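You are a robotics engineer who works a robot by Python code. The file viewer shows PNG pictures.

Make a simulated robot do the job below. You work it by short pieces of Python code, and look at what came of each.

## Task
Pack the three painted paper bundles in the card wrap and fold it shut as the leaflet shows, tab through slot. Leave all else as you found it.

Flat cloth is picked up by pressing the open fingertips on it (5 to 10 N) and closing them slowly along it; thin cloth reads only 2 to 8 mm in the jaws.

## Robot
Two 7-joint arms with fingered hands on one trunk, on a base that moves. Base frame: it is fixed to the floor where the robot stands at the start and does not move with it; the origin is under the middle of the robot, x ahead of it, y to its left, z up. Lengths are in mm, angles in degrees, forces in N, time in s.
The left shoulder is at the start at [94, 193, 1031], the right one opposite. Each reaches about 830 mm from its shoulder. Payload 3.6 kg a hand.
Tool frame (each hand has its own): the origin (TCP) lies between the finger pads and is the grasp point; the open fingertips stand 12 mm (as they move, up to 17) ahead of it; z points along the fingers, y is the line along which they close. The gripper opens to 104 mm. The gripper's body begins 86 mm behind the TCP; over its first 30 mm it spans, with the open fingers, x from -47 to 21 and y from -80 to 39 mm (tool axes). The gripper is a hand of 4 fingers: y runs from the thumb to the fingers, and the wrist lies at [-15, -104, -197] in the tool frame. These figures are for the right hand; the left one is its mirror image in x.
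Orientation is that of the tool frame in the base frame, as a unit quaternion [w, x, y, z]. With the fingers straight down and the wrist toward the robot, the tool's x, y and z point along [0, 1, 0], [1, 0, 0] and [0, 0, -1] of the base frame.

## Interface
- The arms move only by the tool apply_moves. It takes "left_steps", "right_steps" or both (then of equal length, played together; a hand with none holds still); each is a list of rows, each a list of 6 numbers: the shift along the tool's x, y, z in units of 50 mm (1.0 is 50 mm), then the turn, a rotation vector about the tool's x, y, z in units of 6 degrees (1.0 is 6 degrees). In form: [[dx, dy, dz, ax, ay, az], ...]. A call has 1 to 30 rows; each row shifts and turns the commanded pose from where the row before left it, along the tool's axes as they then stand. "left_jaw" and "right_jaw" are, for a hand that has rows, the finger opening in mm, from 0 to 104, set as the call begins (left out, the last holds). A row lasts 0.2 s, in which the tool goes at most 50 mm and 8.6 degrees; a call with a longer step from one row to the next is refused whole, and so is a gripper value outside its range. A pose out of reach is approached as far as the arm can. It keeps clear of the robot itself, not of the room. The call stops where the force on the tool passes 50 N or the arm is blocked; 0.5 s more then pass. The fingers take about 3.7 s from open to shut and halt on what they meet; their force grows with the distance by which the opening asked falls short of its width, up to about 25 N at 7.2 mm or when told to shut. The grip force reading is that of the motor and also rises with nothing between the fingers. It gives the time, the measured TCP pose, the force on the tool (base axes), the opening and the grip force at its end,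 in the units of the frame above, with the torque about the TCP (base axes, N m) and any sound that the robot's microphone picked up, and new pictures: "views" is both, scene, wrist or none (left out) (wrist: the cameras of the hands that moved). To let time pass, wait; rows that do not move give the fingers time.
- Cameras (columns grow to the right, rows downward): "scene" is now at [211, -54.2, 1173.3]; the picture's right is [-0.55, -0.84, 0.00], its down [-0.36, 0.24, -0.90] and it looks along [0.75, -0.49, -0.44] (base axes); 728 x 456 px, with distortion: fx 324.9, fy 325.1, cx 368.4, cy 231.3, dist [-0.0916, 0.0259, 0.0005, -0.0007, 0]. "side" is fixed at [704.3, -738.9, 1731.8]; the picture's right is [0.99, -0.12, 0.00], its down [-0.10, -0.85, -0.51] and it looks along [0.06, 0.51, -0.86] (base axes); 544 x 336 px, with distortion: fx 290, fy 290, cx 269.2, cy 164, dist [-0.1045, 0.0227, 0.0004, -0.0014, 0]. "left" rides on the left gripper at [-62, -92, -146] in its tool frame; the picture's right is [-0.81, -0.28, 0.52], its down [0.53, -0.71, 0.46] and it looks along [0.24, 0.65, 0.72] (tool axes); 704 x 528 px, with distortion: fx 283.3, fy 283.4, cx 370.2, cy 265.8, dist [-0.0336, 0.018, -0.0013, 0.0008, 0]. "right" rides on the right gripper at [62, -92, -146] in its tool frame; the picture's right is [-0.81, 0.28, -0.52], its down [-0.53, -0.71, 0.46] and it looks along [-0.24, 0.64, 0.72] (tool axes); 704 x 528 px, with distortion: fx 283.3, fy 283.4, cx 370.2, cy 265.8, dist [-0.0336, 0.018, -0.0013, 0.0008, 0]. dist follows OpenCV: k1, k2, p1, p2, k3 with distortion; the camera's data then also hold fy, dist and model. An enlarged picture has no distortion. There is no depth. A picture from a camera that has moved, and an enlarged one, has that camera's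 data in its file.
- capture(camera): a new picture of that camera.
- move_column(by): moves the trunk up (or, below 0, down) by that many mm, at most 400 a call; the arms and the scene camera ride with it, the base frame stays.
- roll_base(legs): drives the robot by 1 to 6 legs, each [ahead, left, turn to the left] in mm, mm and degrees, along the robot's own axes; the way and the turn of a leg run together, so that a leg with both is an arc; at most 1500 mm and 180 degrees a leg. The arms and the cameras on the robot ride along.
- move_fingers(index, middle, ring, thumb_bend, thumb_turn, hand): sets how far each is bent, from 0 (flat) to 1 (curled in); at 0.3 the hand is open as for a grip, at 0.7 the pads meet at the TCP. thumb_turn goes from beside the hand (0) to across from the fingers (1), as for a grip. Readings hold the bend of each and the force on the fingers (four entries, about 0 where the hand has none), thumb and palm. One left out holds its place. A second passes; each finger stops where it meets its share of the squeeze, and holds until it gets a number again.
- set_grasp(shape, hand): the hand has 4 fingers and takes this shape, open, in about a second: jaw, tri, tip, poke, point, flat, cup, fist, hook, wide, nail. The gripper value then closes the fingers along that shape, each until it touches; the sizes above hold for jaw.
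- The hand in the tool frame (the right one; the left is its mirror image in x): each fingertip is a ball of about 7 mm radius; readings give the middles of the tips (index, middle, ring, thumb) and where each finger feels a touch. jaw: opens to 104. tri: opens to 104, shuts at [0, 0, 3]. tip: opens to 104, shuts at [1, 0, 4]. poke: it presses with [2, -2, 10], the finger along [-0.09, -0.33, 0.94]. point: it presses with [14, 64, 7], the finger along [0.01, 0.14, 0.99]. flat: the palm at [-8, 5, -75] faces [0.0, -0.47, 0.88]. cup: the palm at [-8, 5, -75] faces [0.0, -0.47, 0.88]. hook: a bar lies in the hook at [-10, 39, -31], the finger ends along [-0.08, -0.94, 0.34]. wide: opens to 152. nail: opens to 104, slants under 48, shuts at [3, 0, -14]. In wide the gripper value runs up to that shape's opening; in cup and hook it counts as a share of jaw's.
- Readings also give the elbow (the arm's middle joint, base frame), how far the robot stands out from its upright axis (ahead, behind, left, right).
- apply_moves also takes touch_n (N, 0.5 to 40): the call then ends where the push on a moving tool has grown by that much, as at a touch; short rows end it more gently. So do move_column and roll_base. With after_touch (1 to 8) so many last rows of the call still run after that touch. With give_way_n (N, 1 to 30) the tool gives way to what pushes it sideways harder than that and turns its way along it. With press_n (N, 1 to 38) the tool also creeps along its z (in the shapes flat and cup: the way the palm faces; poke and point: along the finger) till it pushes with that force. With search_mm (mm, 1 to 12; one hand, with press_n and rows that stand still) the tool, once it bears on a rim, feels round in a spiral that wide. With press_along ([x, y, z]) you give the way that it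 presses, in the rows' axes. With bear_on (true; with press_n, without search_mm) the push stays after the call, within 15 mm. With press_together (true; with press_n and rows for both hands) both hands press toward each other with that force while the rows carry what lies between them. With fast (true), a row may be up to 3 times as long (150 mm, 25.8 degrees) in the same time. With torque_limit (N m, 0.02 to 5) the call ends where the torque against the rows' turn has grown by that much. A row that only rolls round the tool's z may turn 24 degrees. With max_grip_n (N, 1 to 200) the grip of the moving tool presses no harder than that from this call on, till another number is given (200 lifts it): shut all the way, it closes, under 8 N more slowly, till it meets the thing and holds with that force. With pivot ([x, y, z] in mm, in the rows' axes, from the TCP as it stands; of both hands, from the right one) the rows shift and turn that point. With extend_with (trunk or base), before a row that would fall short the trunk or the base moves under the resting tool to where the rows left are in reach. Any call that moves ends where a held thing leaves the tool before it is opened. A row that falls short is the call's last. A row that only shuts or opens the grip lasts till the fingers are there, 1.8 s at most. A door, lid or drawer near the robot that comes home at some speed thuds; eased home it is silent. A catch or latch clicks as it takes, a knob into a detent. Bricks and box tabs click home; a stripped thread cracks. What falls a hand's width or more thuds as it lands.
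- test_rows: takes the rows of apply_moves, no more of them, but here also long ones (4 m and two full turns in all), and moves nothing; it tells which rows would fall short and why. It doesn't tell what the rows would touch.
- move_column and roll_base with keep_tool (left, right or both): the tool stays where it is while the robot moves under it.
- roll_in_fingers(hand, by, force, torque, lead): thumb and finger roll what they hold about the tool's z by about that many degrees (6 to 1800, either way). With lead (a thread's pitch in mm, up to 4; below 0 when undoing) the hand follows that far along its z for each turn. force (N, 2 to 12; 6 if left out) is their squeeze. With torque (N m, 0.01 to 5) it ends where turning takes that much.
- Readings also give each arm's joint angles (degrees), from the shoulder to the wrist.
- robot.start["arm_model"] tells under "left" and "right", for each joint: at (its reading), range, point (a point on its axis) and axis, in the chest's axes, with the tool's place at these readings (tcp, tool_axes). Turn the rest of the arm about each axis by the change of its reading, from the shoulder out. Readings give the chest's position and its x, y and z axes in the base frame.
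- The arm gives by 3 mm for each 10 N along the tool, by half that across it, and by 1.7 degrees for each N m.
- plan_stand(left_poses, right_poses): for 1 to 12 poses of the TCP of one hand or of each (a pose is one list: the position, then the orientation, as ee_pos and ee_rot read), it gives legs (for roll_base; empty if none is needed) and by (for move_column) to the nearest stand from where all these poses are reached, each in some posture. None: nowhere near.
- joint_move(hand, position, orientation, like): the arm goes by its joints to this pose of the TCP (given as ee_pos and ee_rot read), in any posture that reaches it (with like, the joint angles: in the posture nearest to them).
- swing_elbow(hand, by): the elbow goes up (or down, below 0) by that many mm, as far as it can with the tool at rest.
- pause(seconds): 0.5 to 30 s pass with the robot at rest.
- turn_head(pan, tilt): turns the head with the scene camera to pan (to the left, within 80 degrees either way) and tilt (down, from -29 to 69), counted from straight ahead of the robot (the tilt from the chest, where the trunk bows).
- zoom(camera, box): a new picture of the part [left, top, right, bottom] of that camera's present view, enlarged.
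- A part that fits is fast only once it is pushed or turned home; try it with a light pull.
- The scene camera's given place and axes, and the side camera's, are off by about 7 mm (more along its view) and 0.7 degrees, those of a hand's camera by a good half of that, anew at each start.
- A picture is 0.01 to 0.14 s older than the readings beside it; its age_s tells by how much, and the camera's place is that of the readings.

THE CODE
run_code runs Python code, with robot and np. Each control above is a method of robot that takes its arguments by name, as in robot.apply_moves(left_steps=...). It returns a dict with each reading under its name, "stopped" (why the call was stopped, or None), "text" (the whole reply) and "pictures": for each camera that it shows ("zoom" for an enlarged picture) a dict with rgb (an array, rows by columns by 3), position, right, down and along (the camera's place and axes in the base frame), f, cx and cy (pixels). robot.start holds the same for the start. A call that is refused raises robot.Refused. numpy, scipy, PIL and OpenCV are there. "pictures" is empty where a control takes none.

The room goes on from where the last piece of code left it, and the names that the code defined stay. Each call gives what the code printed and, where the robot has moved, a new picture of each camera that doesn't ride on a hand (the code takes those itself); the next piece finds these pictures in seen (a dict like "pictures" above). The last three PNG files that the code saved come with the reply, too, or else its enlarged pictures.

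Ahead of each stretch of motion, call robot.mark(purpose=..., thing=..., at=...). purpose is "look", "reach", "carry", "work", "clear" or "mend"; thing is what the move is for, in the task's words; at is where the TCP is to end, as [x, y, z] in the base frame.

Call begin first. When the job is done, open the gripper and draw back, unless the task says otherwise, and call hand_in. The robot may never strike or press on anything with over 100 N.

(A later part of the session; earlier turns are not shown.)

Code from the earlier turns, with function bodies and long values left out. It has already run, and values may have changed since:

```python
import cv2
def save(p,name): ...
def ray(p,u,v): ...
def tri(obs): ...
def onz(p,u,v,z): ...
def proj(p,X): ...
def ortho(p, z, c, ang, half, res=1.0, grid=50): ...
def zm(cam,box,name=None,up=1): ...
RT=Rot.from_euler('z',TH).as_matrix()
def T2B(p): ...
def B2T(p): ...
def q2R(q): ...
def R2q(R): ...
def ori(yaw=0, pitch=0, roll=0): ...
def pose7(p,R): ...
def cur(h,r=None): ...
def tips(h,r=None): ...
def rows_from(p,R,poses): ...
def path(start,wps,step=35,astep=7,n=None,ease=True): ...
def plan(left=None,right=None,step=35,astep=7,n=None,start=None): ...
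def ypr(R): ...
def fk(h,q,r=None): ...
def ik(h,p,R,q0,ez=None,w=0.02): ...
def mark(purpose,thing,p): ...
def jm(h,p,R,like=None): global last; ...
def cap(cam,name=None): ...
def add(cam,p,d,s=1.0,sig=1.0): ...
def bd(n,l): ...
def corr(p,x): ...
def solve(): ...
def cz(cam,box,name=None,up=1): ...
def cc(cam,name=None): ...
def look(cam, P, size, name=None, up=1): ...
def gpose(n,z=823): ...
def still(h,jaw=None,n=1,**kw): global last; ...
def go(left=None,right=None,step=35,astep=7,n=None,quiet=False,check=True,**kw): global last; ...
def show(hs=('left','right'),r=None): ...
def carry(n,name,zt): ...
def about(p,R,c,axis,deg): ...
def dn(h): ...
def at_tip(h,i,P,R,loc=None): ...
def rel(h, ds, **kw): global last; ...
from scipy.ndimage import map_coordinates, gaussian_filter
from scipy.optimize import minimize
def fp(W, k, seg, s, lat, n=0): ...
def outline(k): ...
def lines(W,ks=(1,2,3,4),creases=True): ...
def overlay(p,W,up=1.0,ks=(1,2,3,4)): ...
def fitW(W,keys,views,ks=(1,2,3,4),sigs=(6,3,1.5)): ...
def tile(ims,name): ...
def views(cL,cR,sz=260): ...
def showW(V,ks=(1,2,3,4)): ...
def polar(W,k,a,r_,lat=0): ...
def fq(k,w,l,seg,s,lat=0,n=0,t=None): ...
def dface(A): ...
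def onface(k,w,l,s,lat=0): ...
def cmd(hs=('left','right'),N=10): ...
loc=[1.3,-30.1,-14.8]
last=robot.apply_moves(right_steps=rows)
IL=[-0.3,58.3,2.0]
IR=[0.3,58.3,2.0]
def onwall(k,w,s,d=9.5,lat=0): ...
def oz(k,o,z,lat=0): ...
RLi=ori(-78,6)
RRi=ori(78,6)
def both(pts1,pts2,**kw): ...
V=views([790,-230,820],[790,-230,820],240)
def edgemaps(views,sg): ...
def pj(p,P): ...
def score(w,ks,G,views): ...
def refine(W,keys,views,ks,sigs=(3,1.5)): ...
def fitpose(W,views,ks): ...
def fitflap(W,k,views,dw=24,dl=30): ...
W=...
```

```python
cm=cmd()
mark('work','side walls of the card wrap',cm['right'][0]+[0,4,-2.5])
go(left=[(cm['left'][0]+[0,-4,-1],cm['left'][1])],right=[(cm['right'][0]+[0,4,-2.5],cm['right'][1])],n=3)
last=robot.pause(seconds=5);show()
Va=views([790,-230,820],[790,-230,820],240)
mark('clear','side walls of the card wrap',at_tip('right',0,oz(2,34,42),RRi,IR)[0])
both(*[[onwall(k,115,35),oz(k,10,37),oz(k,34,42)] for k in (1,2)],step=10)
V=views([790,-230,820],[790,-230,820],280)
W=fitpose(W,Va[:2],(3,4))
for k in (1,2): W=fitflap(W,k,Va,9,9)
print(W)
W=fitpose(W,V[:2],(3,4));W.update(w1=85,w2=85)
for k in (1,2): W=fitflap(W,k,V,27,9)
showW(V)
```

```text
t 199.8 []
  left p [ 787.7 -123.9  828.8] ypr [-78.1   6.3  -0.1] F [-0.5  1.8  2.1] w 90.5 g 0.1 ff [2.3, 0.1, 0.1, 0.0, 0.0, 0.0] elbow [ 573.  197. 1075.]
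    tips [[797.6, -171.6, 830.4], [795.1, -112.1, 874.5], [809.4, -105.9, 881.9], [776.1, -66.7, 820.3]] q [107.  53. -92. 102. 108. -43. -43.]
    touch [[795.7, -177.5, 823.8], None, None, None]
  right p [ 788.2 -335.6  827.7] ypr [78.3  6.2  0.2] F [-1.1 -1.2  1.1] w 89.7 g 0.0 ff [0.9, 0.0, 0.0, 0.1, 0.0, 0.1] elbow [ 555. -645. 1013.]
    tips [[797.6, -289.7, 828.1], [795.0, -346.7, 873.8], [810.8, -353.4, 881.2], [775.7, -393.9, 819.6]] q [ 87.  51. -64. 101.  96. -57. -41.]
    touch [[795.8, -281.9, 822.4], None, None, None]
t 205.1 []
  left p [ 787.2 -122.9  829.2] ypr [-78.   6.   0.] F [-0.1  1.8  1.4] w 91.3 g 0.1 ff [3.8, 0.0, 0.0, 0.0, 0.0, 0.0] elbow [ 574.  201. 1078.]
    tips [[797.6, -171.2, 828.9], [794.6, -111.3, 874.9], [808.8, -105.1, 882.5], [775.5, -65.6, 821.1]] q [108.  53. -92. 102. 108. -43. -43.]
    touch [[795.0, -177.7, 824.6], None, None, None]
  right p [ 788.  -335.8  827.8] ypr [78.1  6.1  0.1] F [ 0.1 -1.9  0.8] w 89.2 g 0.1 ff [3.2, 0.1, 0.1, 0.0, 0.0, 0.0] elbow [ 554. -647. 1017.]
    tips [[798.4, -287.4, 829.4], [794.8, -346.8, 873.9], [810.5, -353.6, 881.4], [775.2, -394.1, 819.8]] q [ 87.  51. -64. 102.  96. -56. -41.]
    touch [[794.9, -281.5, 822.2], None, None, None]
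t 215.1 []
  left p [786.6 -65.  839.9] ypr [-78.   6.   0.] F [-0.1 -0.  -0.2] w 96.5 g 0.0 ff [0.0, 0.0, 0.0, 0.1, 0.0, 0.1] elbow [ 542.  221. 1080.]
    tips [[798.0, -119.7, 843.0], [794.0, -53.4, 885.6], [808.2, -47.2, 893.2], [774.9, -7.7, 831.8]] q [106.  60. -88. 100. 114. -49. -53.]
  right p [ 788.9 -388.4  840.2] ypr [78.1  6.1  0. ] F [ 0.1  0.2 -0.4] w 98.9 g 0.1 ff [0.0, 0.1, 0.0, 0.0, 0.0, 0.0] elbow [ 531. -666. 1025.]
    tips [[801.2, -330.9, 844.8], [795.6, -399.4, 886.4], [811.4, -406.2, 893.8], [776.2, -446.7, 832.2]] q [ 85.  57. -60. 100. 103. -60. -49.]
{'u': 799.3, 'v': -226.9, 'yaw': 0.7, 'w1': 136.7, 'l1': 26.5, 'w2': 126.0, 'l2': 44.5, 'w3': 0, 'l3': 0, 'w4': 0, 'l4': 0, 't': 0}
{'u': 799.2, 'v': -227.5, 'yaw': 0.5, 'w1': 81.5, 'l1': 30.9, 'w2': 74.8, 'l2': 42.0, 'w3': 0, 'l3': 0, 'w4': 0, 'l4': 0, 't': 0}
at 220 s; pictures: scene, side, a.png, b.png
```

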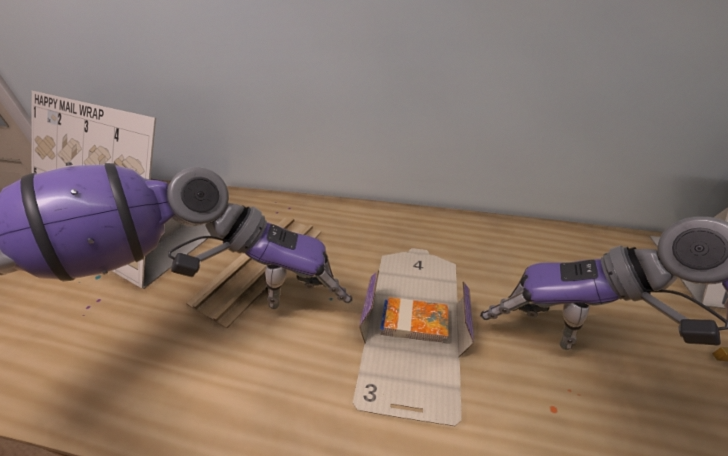

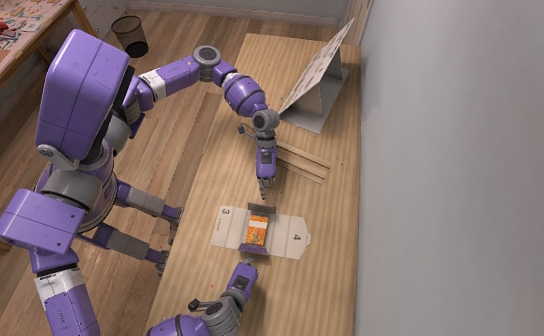

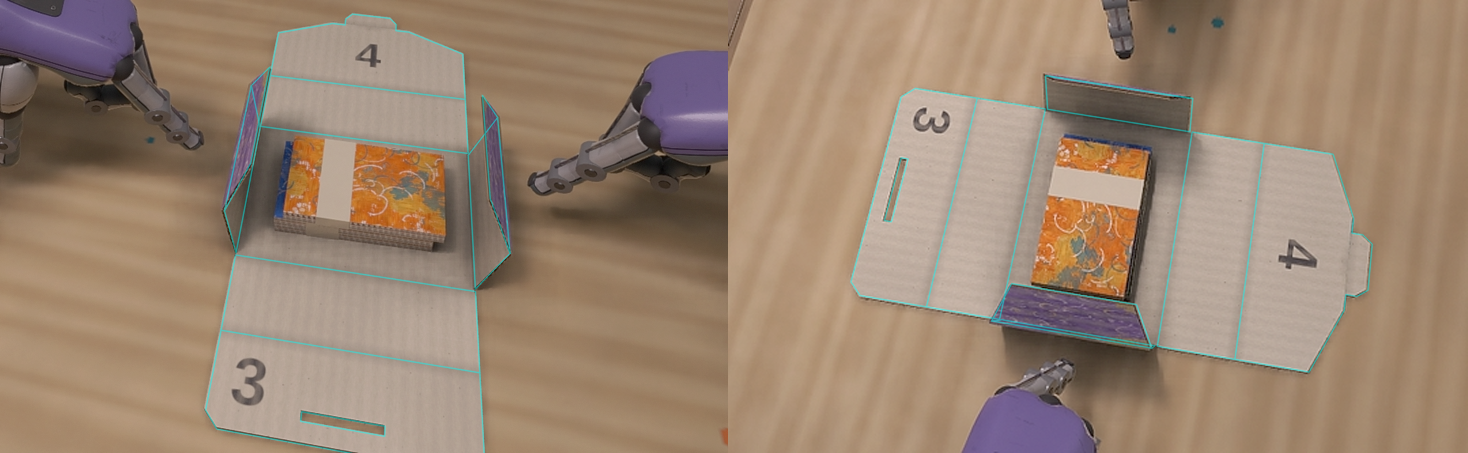

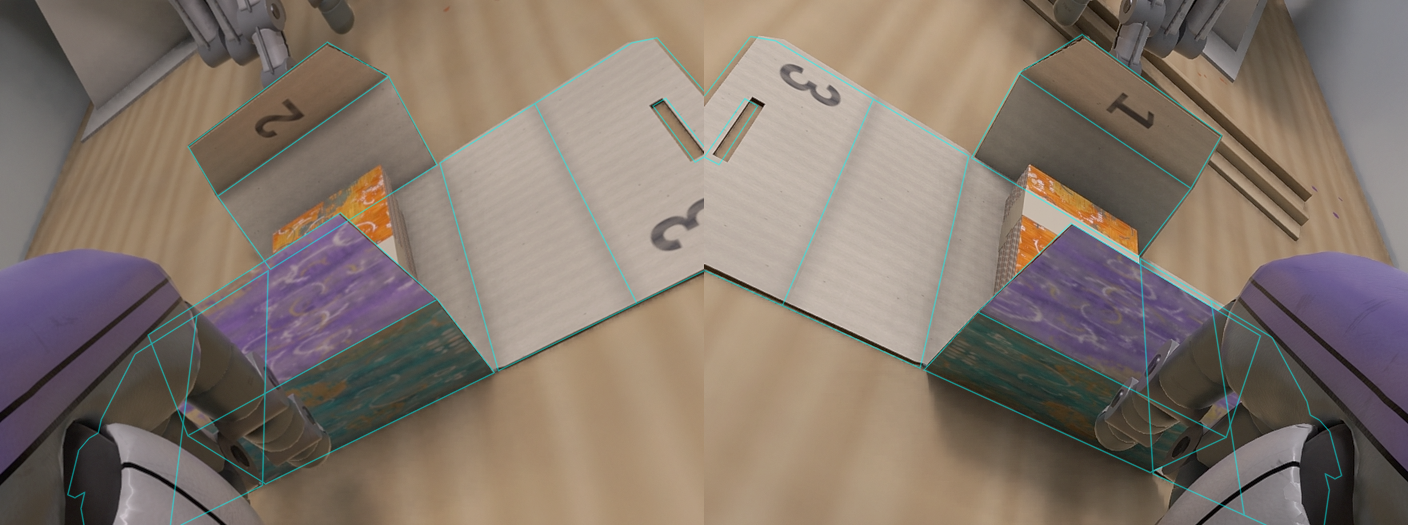

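```python
def rollpath(k,seq,s0,d=8.6,lat=0):
    A0=W['w%d'%k]+W['l%d'%k]
    return [fq(k,w,l,1,s0-d*np.radians(w+l-A0),lat,-d) for w,l in seq]
P={}
for k in (1,2):
    w,l=W['w%d'%k],W['l%d'%k]
    P[k]=[fq(k,w,l,1,33,0,-17)]+rollpath(k,[(w,l),(w+6,l+12),(88,62),(90,78),(88,95),(82,110),(75,124),(71,132)],32)
    print(np.array(P[k]))
mark('work','side lids 1 and 2 of the card wrap',at_tip('right',0,P[2][-1],RRi,IR)[0])
both(P[1],P[2],step=6,touch_n=6)
V=views([790,-230,825],[790,-230,825],240)
look('scene',[780,-230,830],200,'c.png',1.5)
W=fitpose(W,V[:2],(3,4));W.update(w1=72,w2=72,l1=120,l2=120)
for k in (1,2): W=fitflap(W,k,V,21,24)
showW(V)
```

```text
[[ 798.5 -147.   881.2]
 [ 798.6 -154.4  877.1]
 [ 798.7 -167.1  872.5]
 [ 798.7 -173.5  865.3]
 [ 798.8 -177.9  858. ]
 [ 798.8 -176.8  852.1]
 [ 798.7 -171.9  848.5]
 [ 798.7 -166.1  845.2]
 [ 798.6 -162.8  843.1]]
[[ 799.9 -310.1  880.3]
 [ 799.9 -303.   875.6]
 [ 799.8 -290.8  871. ]
 [ 799.7 -280.9  865.6]
 [ 799.6 -276.5  858.2]
 [ 799.6 -277.5  852.1]
 [ 799.7 -282.4  848.4]
 [ 799.7 -288.2  845. ]
 [ 799.8 -291.6  842.8]]
t 228.9 []
  left p [ 786.1 -105.4  838.1] ypr [-78.2   6.2   0. ] F [-0.6 -0.4  2.4] w 99.3 g 0.1 ff [2.8, 0.0, 0.1, 0.1, 0.1, 0.1] elbow [ 564.  210. 1078.]
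    tips [[798.1, -166.6, 844.8], [793.4, -93.7, 883.8], [807.7, -87.5, 891.3], [774.5, -48.1, 829.7]] q [108.  56. -91. 102. 110. -45. -46.]
    touch [[796.4, -173.8, 840.3], None, None, None]
  right p [ 786.7 -347.   841.9] ypr [78.3  6.5  0.1] F [0.  0.2 2.4] w 99.0 g 0.1 ff [2.8, 0.0, 0.0, 0.0, 0.0, 0.1] elbow [ 550. -652. 1019.]
    tips [[798.4, -288.5, 846.7], [793.5, -358.3, 888.0], [809.2, -365.1, 895.4], [774.2, -405.3, 833.5]] q [ 87.  53. -63. 102.  98. -58. -42.]
    touch [[796.8, -281.6, 844.4], None, None, None]
{'u': 799.2, 'v': -227.5, 'yaw': 0.5, 'w1': 66.1, 'l1': 111.2, 'w2': 111.4, 'l2': 108.8, 'w3': 0, 'l3': 0, 'w4': 0, 'l4': 0, 't': 0}
at 229 s; pictures: scene, side, c.png, a.png, b.png
```

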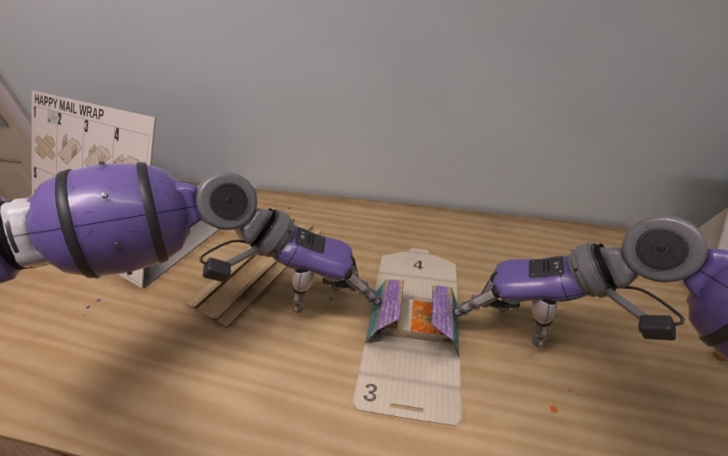

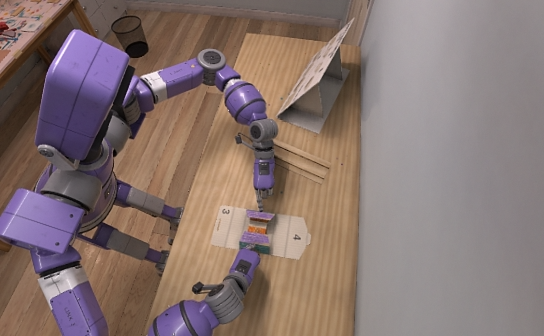

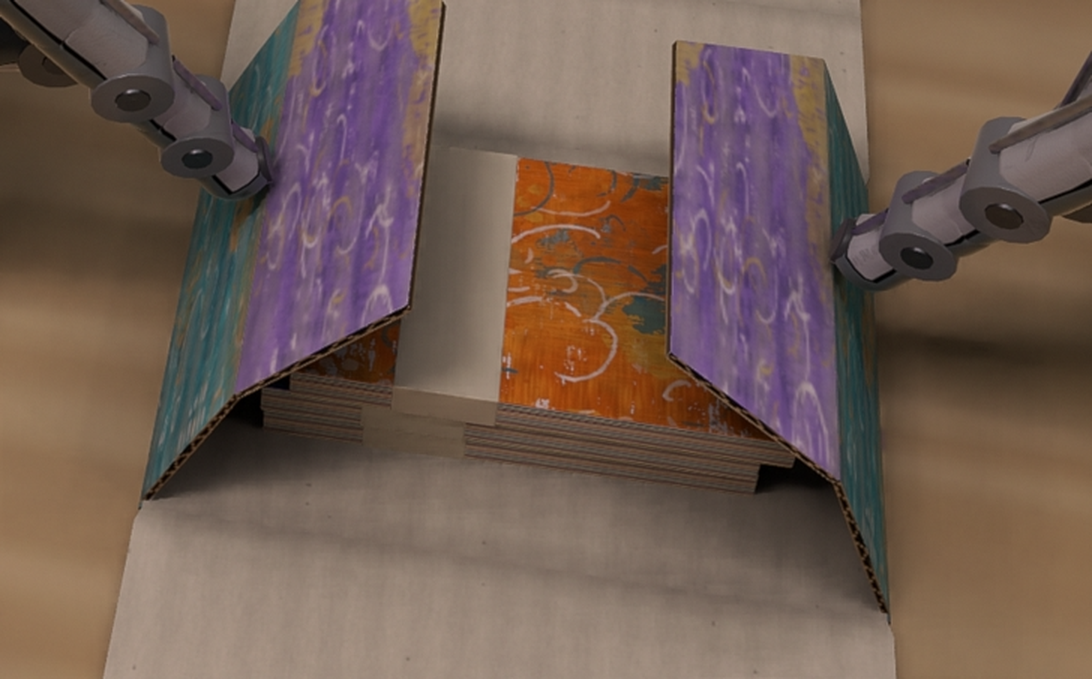

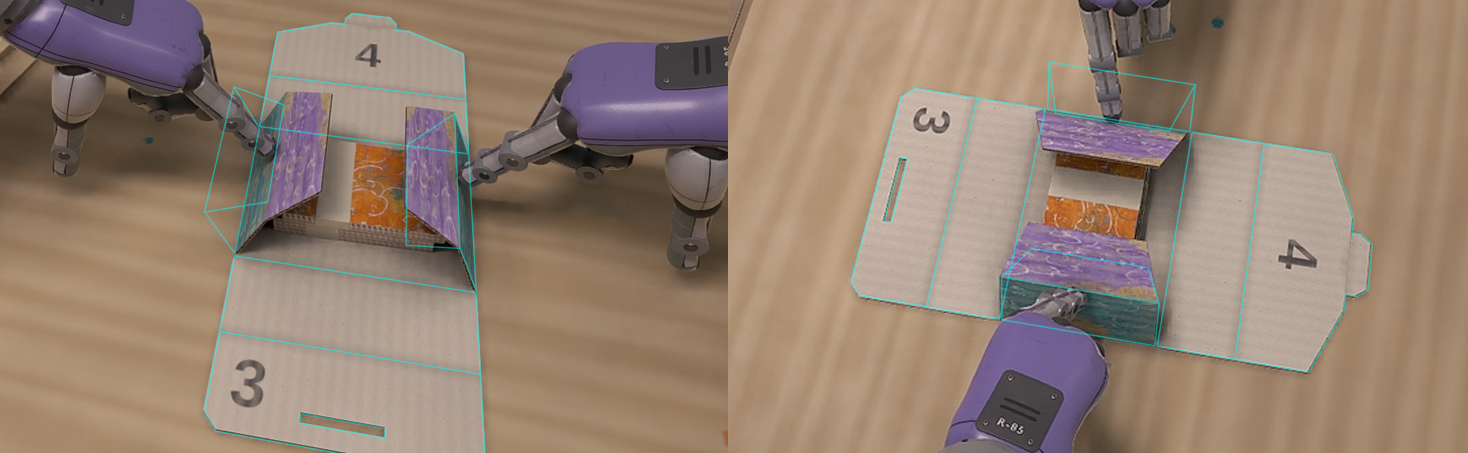

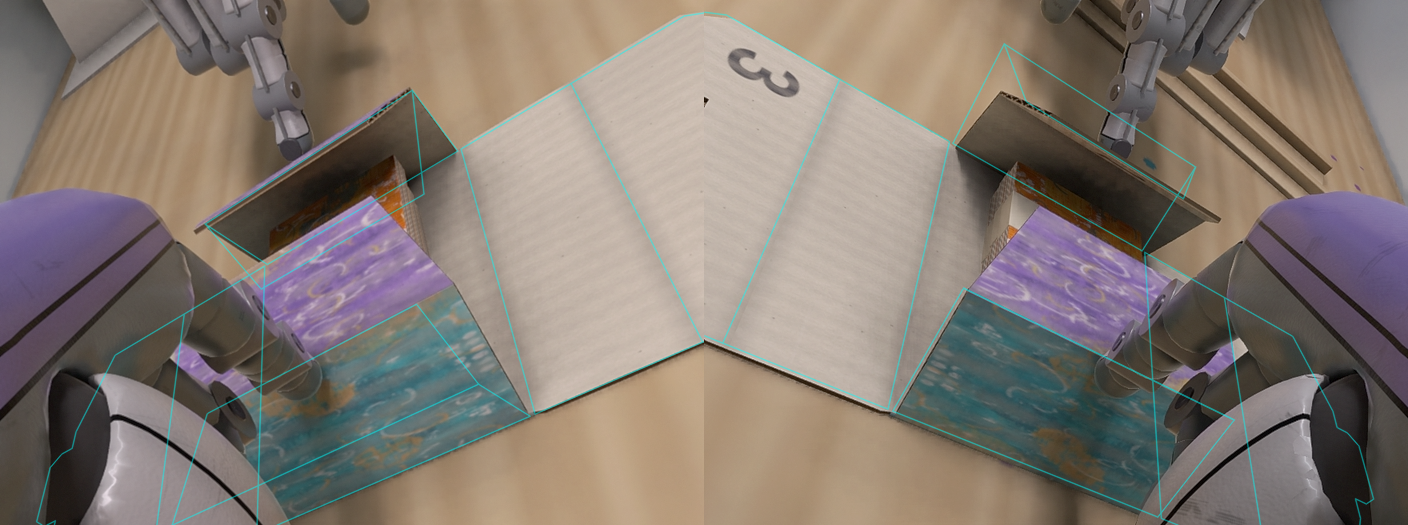

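```python
mark('mend','side lids 1 and 2 of the card wrap',at_tip('right',0,oz(2,-6,90),RRi,IR)[0])
both([oz(1,14,50),oz(1,16,72),oz(1,6,90),oz(1,-8.5,91)],[oz(2,16,50),oz(2,19,70),oz(2,9,88),oz(2,-6,89)],step=14)
V=views([800,-230,850],[800,-230,850],280)
A=look('scene',[800,-166,878],70);B=look('scene',[800,-293,876],70)
tile([A['rgb'],B['rgb']],'c.png')
W=fitpose(W,V[:2],(3,4));W.update(w1=81,w2=75,l1=33,l2=43)
for k in (1,2): W=fitflap(W,k,V,9,15)
showW(V);print(fp(W,1,1,35,0),fp(W,2,1,35,0))
```

```text
t 230.6 []
  left p [ 786.8 -106.9  887.7] ypr [-78.2   5.9   0. ] F [ 0.7 -0.6 -0.1] w 92.0 g 0.0 ff [0.0, 0.0, 0.0, 0.0, 0.0, 0.0] elbow [ 562.  213. 1098.]
    tips [[799.4, -163.6, 891.1], [794.2, -95.4, 933.5], [808.5, -89.3, 941.0], [774.9, -48.7, 879.6]] q [112.  57. -88. 105. 110. -50. -40.]
  right p [ 787.8 -349.2  887.1] ypr [78.2  6.   0.1] F [0.2 0.3 0.3] w 99.0 g 0.0 ff [0.0, 0.0, 0.1, 0.0, 0.0, 0.0] elbow [ 552. -653. 1040.]
    tips [[799.1, -292.0, 890.9], [794.6, -360.1, 933.3], [810.3, -366.9, 940.7], [775.2, -407.5, 879.2]] q [ 92.  54. -62. 104. 100. -62. -38.]
{'u': 799.2, 'v': -227.5, 'yaw': 0.4, 'w1': 80.9, 'l1': 34.2, 'w2': 73.9, 'l2': 43.6, 'w3': 0, 'l3': 0, 'w4': 0, 'l4': 0, 't': 0}
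[ 798.8 -164.5  875.9] [ 799.7 -294.3  874.1]
at 237 s; pictures: scene, side, c.png, a.png, b.png
```

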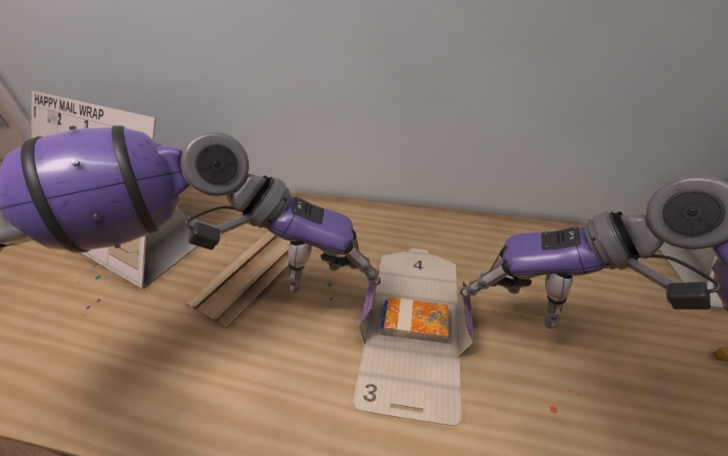

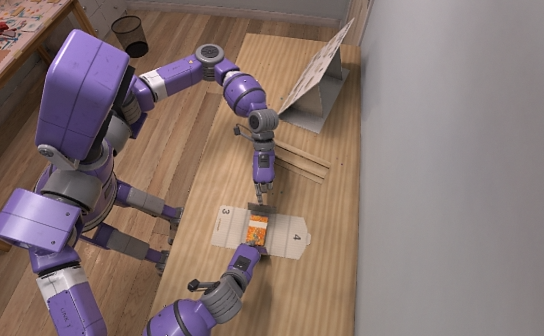

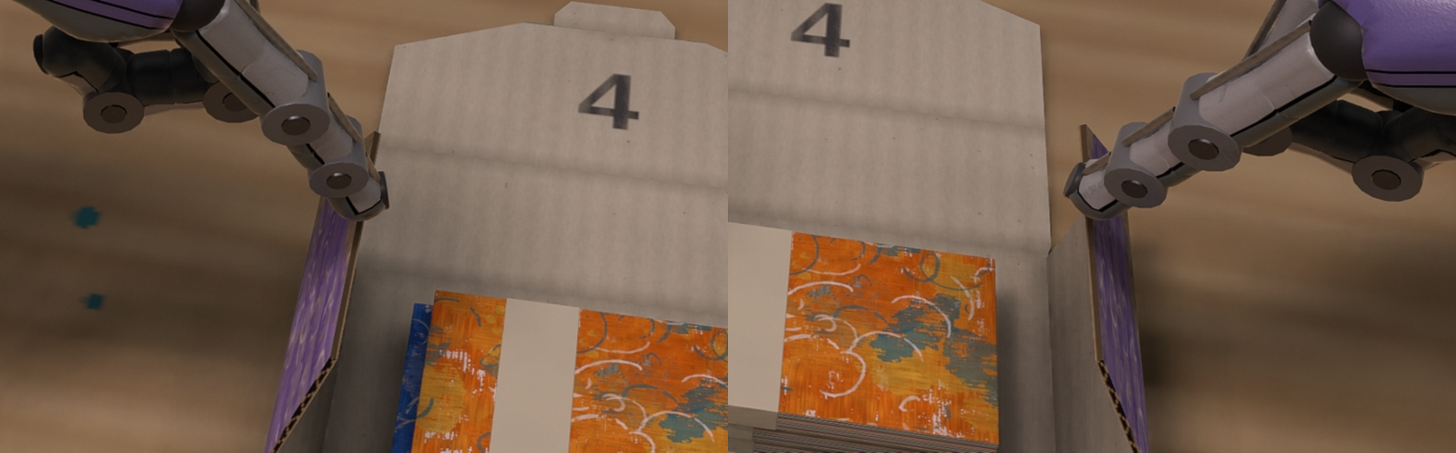

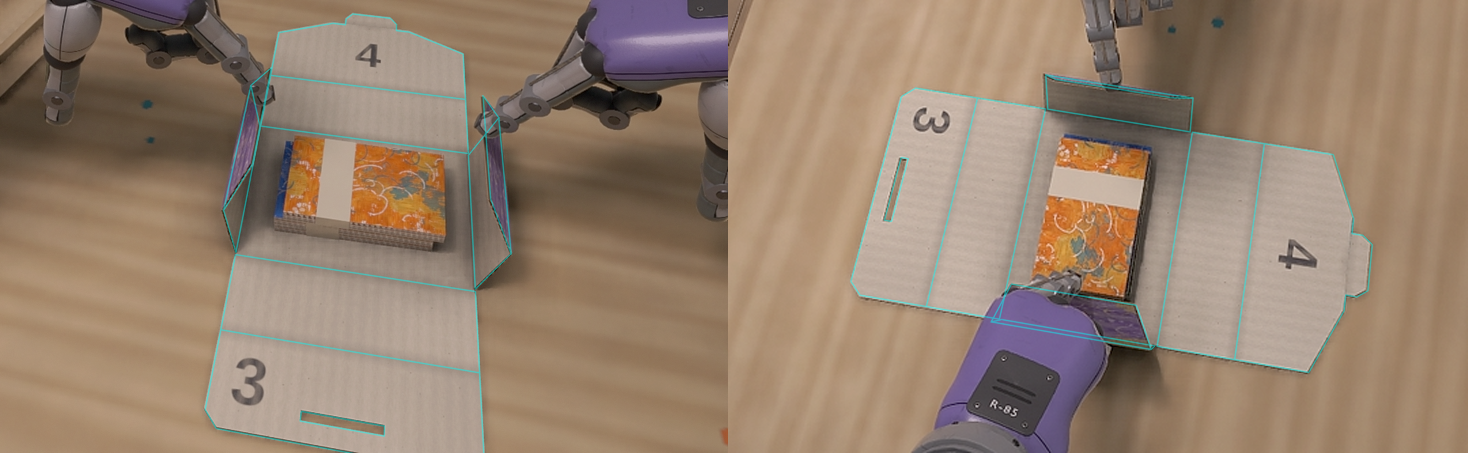

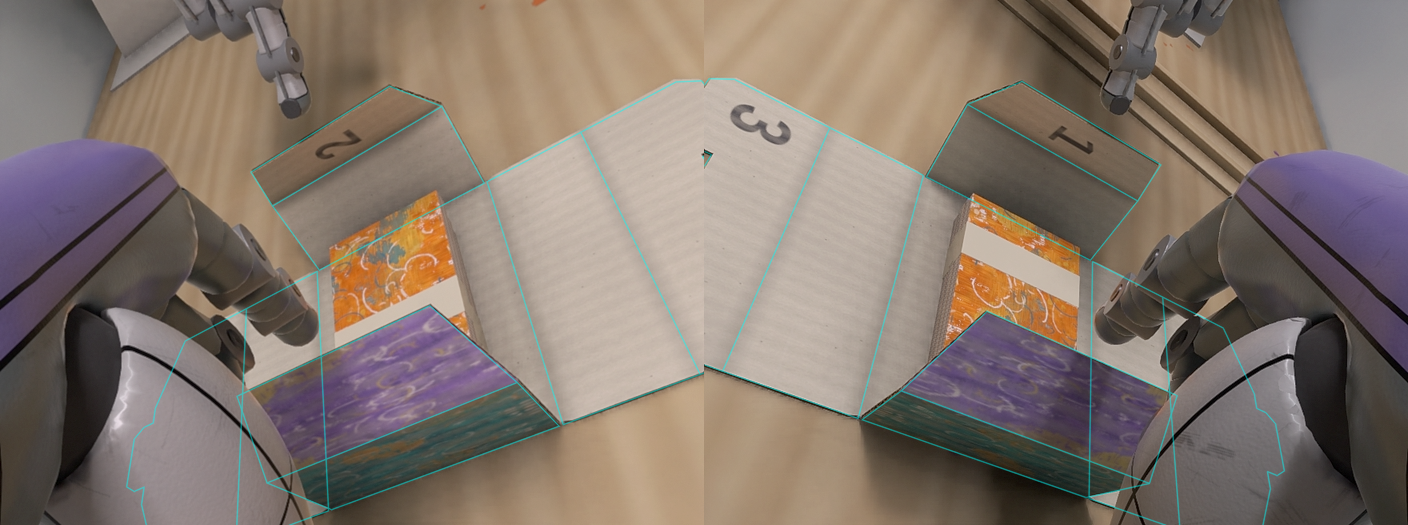

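```python
P={}
for k,sg in ((1,-1),(2,1)):
    w,l=W['w%d'%k],W['l%d'%k]
    o=np.array([0,sg*1.5,8.3])
    P[k]=[fq(k,w,l,1,35)+o+[0,0,2],fq(k,w,l,1,35)+o+[0,0,-2]]+[fq(k,a,b,1,35)+o+[0,-sg*e,-e/2] for a,b,e in [(w-2,62,.5),(w,78,1),(w,95,1.5),(w-2,110,2),(72,123,2),(68,133,2)]]
mark('work','side lids 1 and 2 of the card wrap',at_tip('right',0,P[2][-1],RRi,IR)[0])
both(P[1],P[2],step=5,touch_n=6)
V=views([790,-230,825],[790,-230,825],240)
look('scene',[780,-230,830],200,'c.png',1.5)
W=fitpose(W,V[:2],(3,4));W.update(w1=70,w2=70,l1=128,l2=128)
for k in (1,2): W=fitflap(W,k,V,12,12)
showW(V)
```

```text
t 245.2 []
  left p [ 787.4 -116.   832.8] ypr [-78.    6.1   0. ] F [ 0.6 -0.2  0.9] w 92.0 g 0.1 ff [0.8, 1.5, 0.0, 0.0, 0.0, 0.0] elbow [ 566.  203. 1075.]
    tips [[799.4, -173.7, 837.0], [794.0, -105.3, 879.2], [809.0, -98.1, 886.0], [774.7, -58.5, 824.5]] q [107.  54. -91. 102. 108. -44. -44.]
    touch [[792.0, -154.4, 867.2], [804.8, -148.2, 861.7], None, None]
  right p [ 787.4 -339.   833.7] ypr [78.2  6.3  0.2] F [-0.6 -0.1  0.4] w 99.0 g 0.1 ff [0.7, 1.0, 0.0, 0.0, 0.0, 0.0] elbow [ 550. -648. 1016.]
    tips [[798.7, -281.8, 837.9], [794.2, -350.2, 879.8], [809.9, -357.0, 887.2], [774.7, -397.3, 825.5]] q [ 87.  52. -64. 102.  96. -57. -41.]
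    touch [[792.8, -301.9, 864.8], [804.4, -306.7, 861.2], None, None]
{'u': 799.2, 'v': -227.4, 'yaw': 0.5, 'w1': 60.0, 'l1': 125.1, 'w2': 60.0, 'l2': 102.5, 'w3': 0, 'l3': 0, 'w4': 0, 'l4': 0, 't': 0}
at 251 s; pictures: scene, side, c.png, a.png, b.png
```

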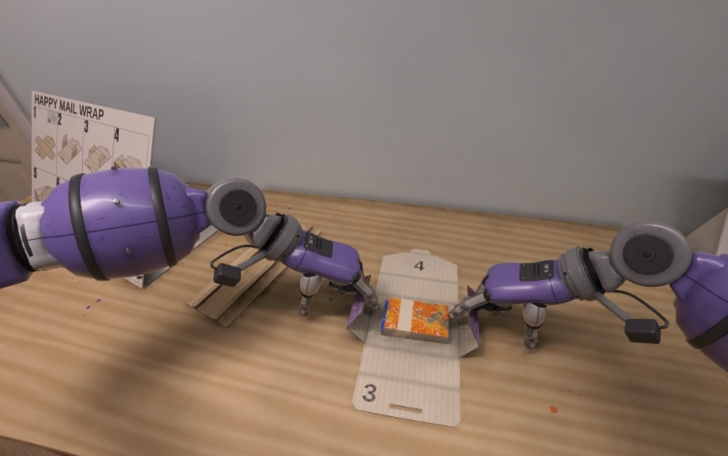

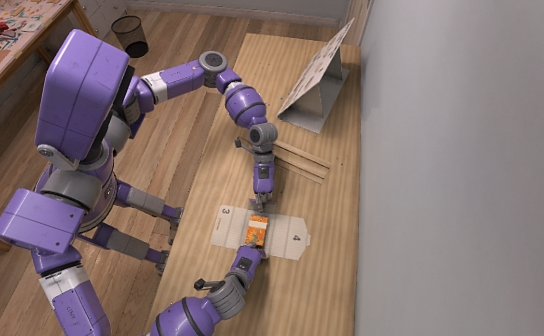

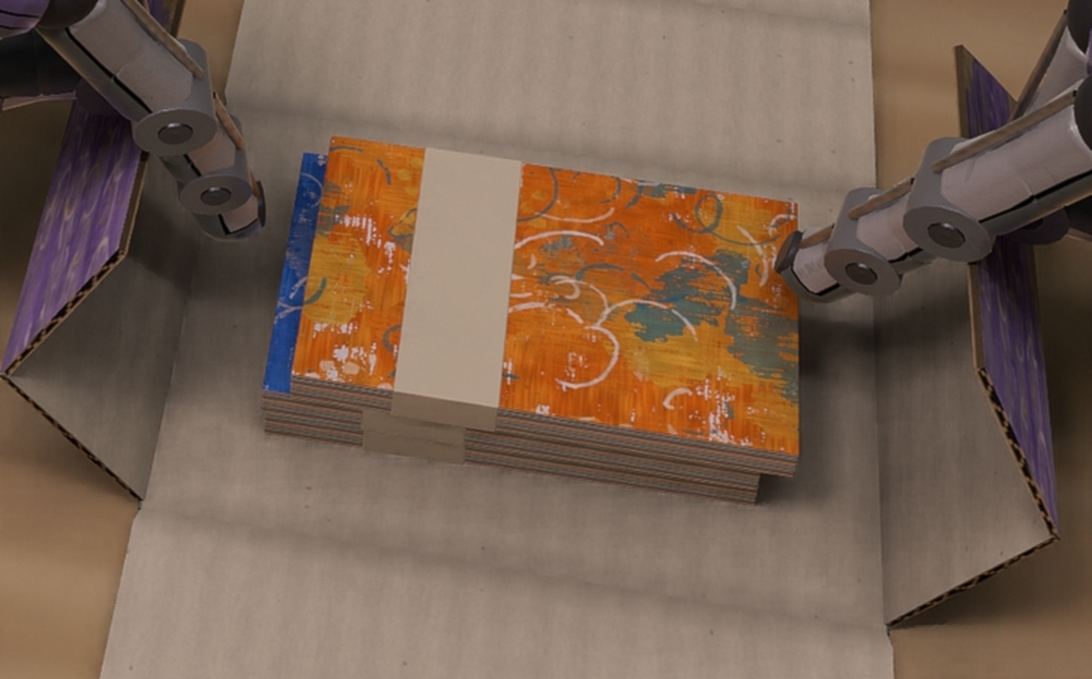

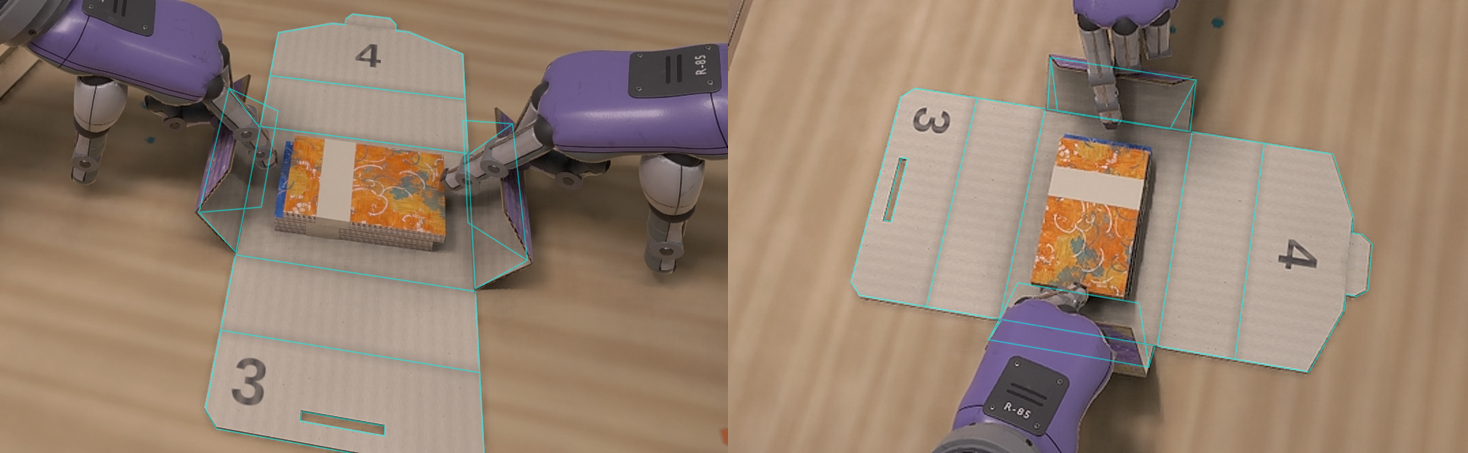

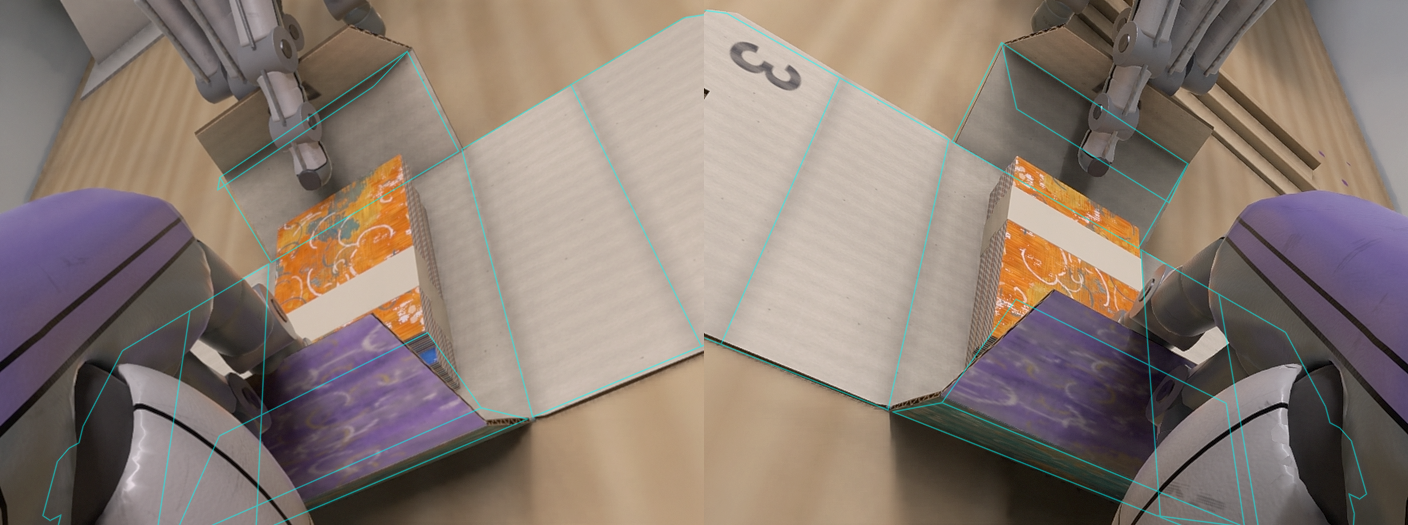

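```python
mark('mend','side lids 1 and 2 of the card wrap',at_tip('right',0,oz(2,-12,84),RRi,IR)[0])
both([oz(1,-28,55),oz(1,-26,78),oz(1,-14,85)],[oz(2,-27,55),oz(2,-24,77),oz(2,-12,84)],step=12)
V=views([800,-230,850],[800,-230,850],280)
A=look('scene',[800,-166,868],70);B=look('scene',[800,-293,866],70)
tile([A['rgb'],B['rgb']],'c.png')
W=fitpose(W,V[:2],(3,4));W.update(w1=75,w2=72,l1=58,l2=60)
for k in (1,2): W=fitflap(W,k,V,15,24)
showW(V);print(fp(W,1,1,35,0),fp(W,2,1,35,0))
```

```text
t 257.2 []
  left p [ 786.6 -115.6  882.6] ypr [-78.1   6.    0. ] F [-0.4 -0.3  0.7] w 92.2 g 0.0 ff [0.1, 0.0, 0.0, 0.1, 0.0, 0.0] elbow [ 566.  209. 1098.]
    tips [[798.3, -172.6, 886.5], [793.7, -105.1, 929.1], [808.2, -97.9, 935.9], [774.0, -58.1, 874.4]] q [113.  56. -90. 105. 110. -49. -40.]
  right p [ 789.8 -340.   881.9] ypr [78.2  6.3  0. ] F [ 0.7  0.3 -0.4] w 92.3 g 0.1 ff [0.0, 0.0, 0.0, 0.0, 0.0, 0.1] elbow [ 558. -652. 1034.]
    tips [[800.4, -288.4, 883.8], [796.3, -349.6, 927.8], [812.2, -357.9, 935.5], [777.2, -398.4, 873.7]] q [ 91.  53. -61. 104.  98. -62. -37.]
{'u': 799.6, 'v': -253.8, 'yaw': -2.9, 'w1': 74.2, 'l1': 33.9, 'w2': 69.7, 'l2': 71.6, 'w3': 0, 'l3': 0, 'w4': 0, 'l4': 0, 't': 0}
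[ 803.2 -182.1  876.3] [ 796.6 -312.3  863.9]
at 264 s; pictures: scene, side, c.png, a.png, b.png
```

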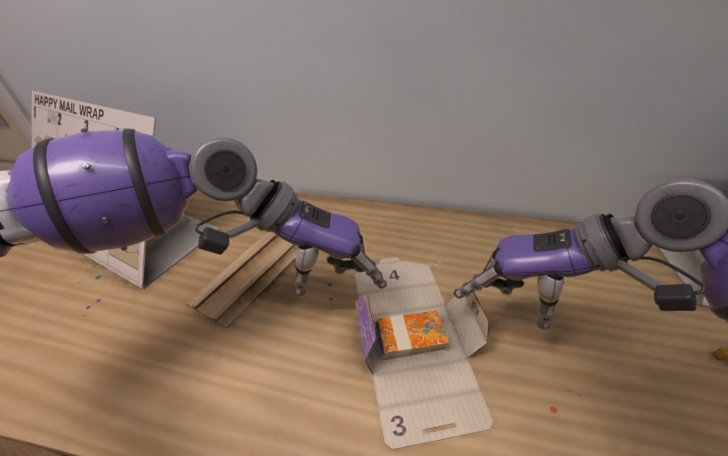

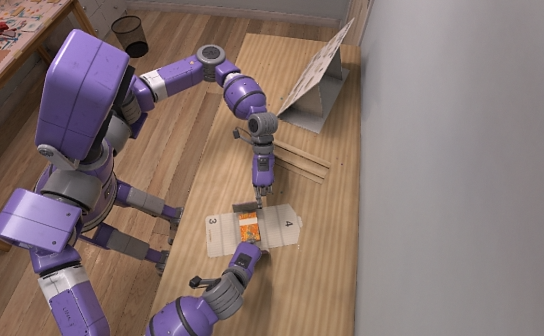

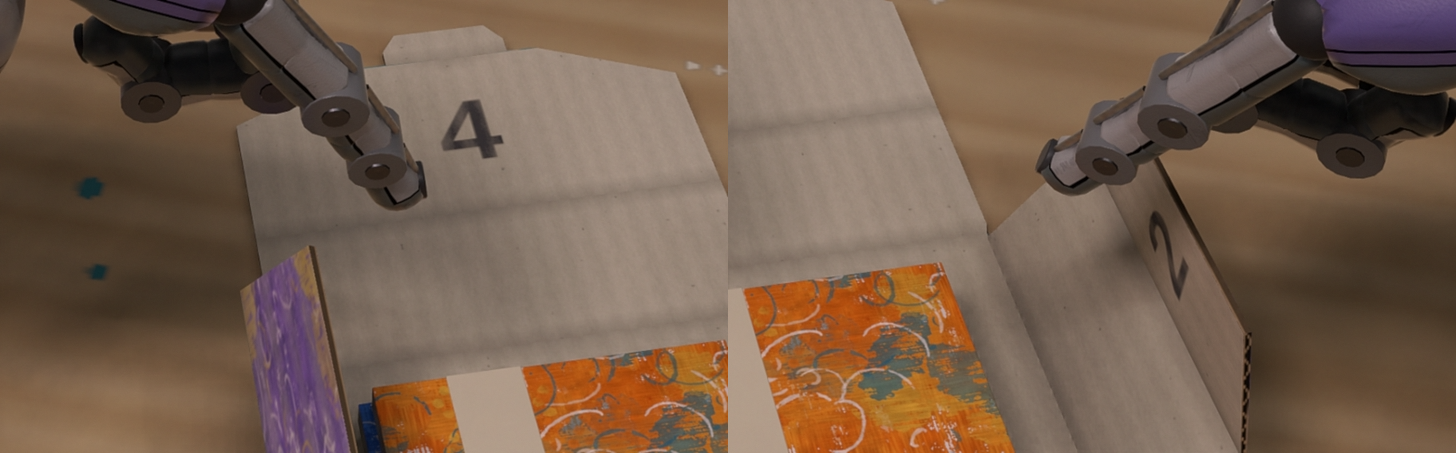

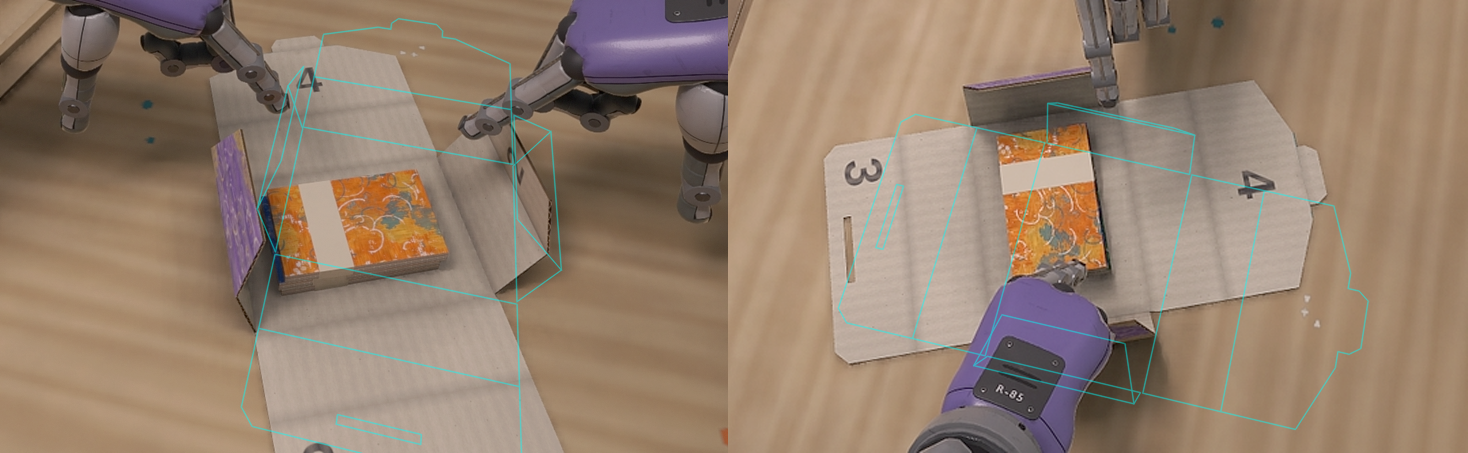

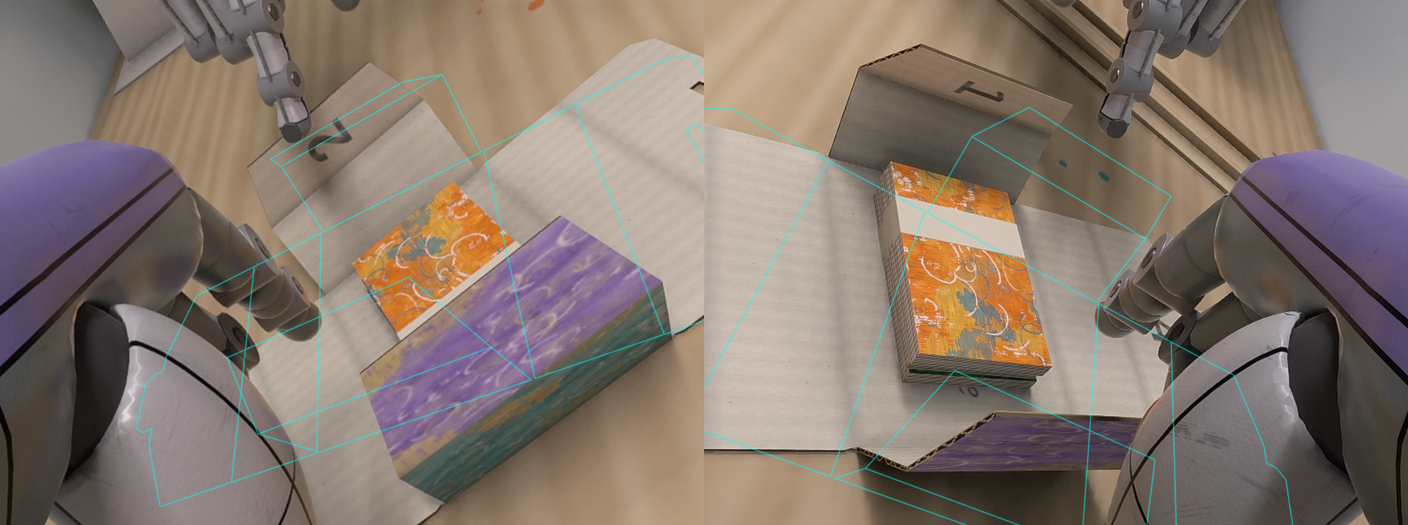

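```python
a=B2T(onz(V[1],(826-728)/1.36,160/1.36,802.4));b=B2T(onz(V[1],(1254-728)/1.36,81/1.36,802.4));c_=B2T(onz(V[1],(1299-728)/1.36,287/1.36,802.4))
yaw=np.degrees(np.arctan2(*(b-a)[[1,0]]));ctr=(b+c_)/2-144.5*(b-a)/np.linalg.norm(b-a);print(yaw,ctr)
W.update(u=ctr[0],v=ctr[1],yaw=yaw);WC=np.array([W['u'],W['v'],802.4])
V=views(WC+[0,0,30],WC+[0,0,30],300)
W=refine(W,['u','v','yaw'],V[:2],(3,4));W.update(w1=78,w2=66,l1=46,l2=46)
for k in (1,2): W=fitflap(W,k,V,15,24)
showW(V);print(fp(W,1,1,35,0),fp(W,2,1,35,0))
tile([ortho(V[1],826,T2B(WC),-16.6+W['yaw'],(70,100),3.5,10),ortho(V[0],826,T2B(WC),-16.6+W['yaw'],(70,100),3.5,10)],'c.png')
```

```text
21.115974809244033 [ 773.6 -232.2  802.4]
{'u': 772.9, 'v': -227.2, 'yaw': 19.4, 'w1': 76.3, 'l1': 42.1, 'w2': 60.0, 'l2': 30.4, 'w3': 0, 'l3': 0, 'w4': 0, 'l4': 0, 't': 0}
[ 751.5 -166.3  874.3] [ 803.5 -314.2  873.9]
at 269 s; pictures: a.png, b.png, c.png
```

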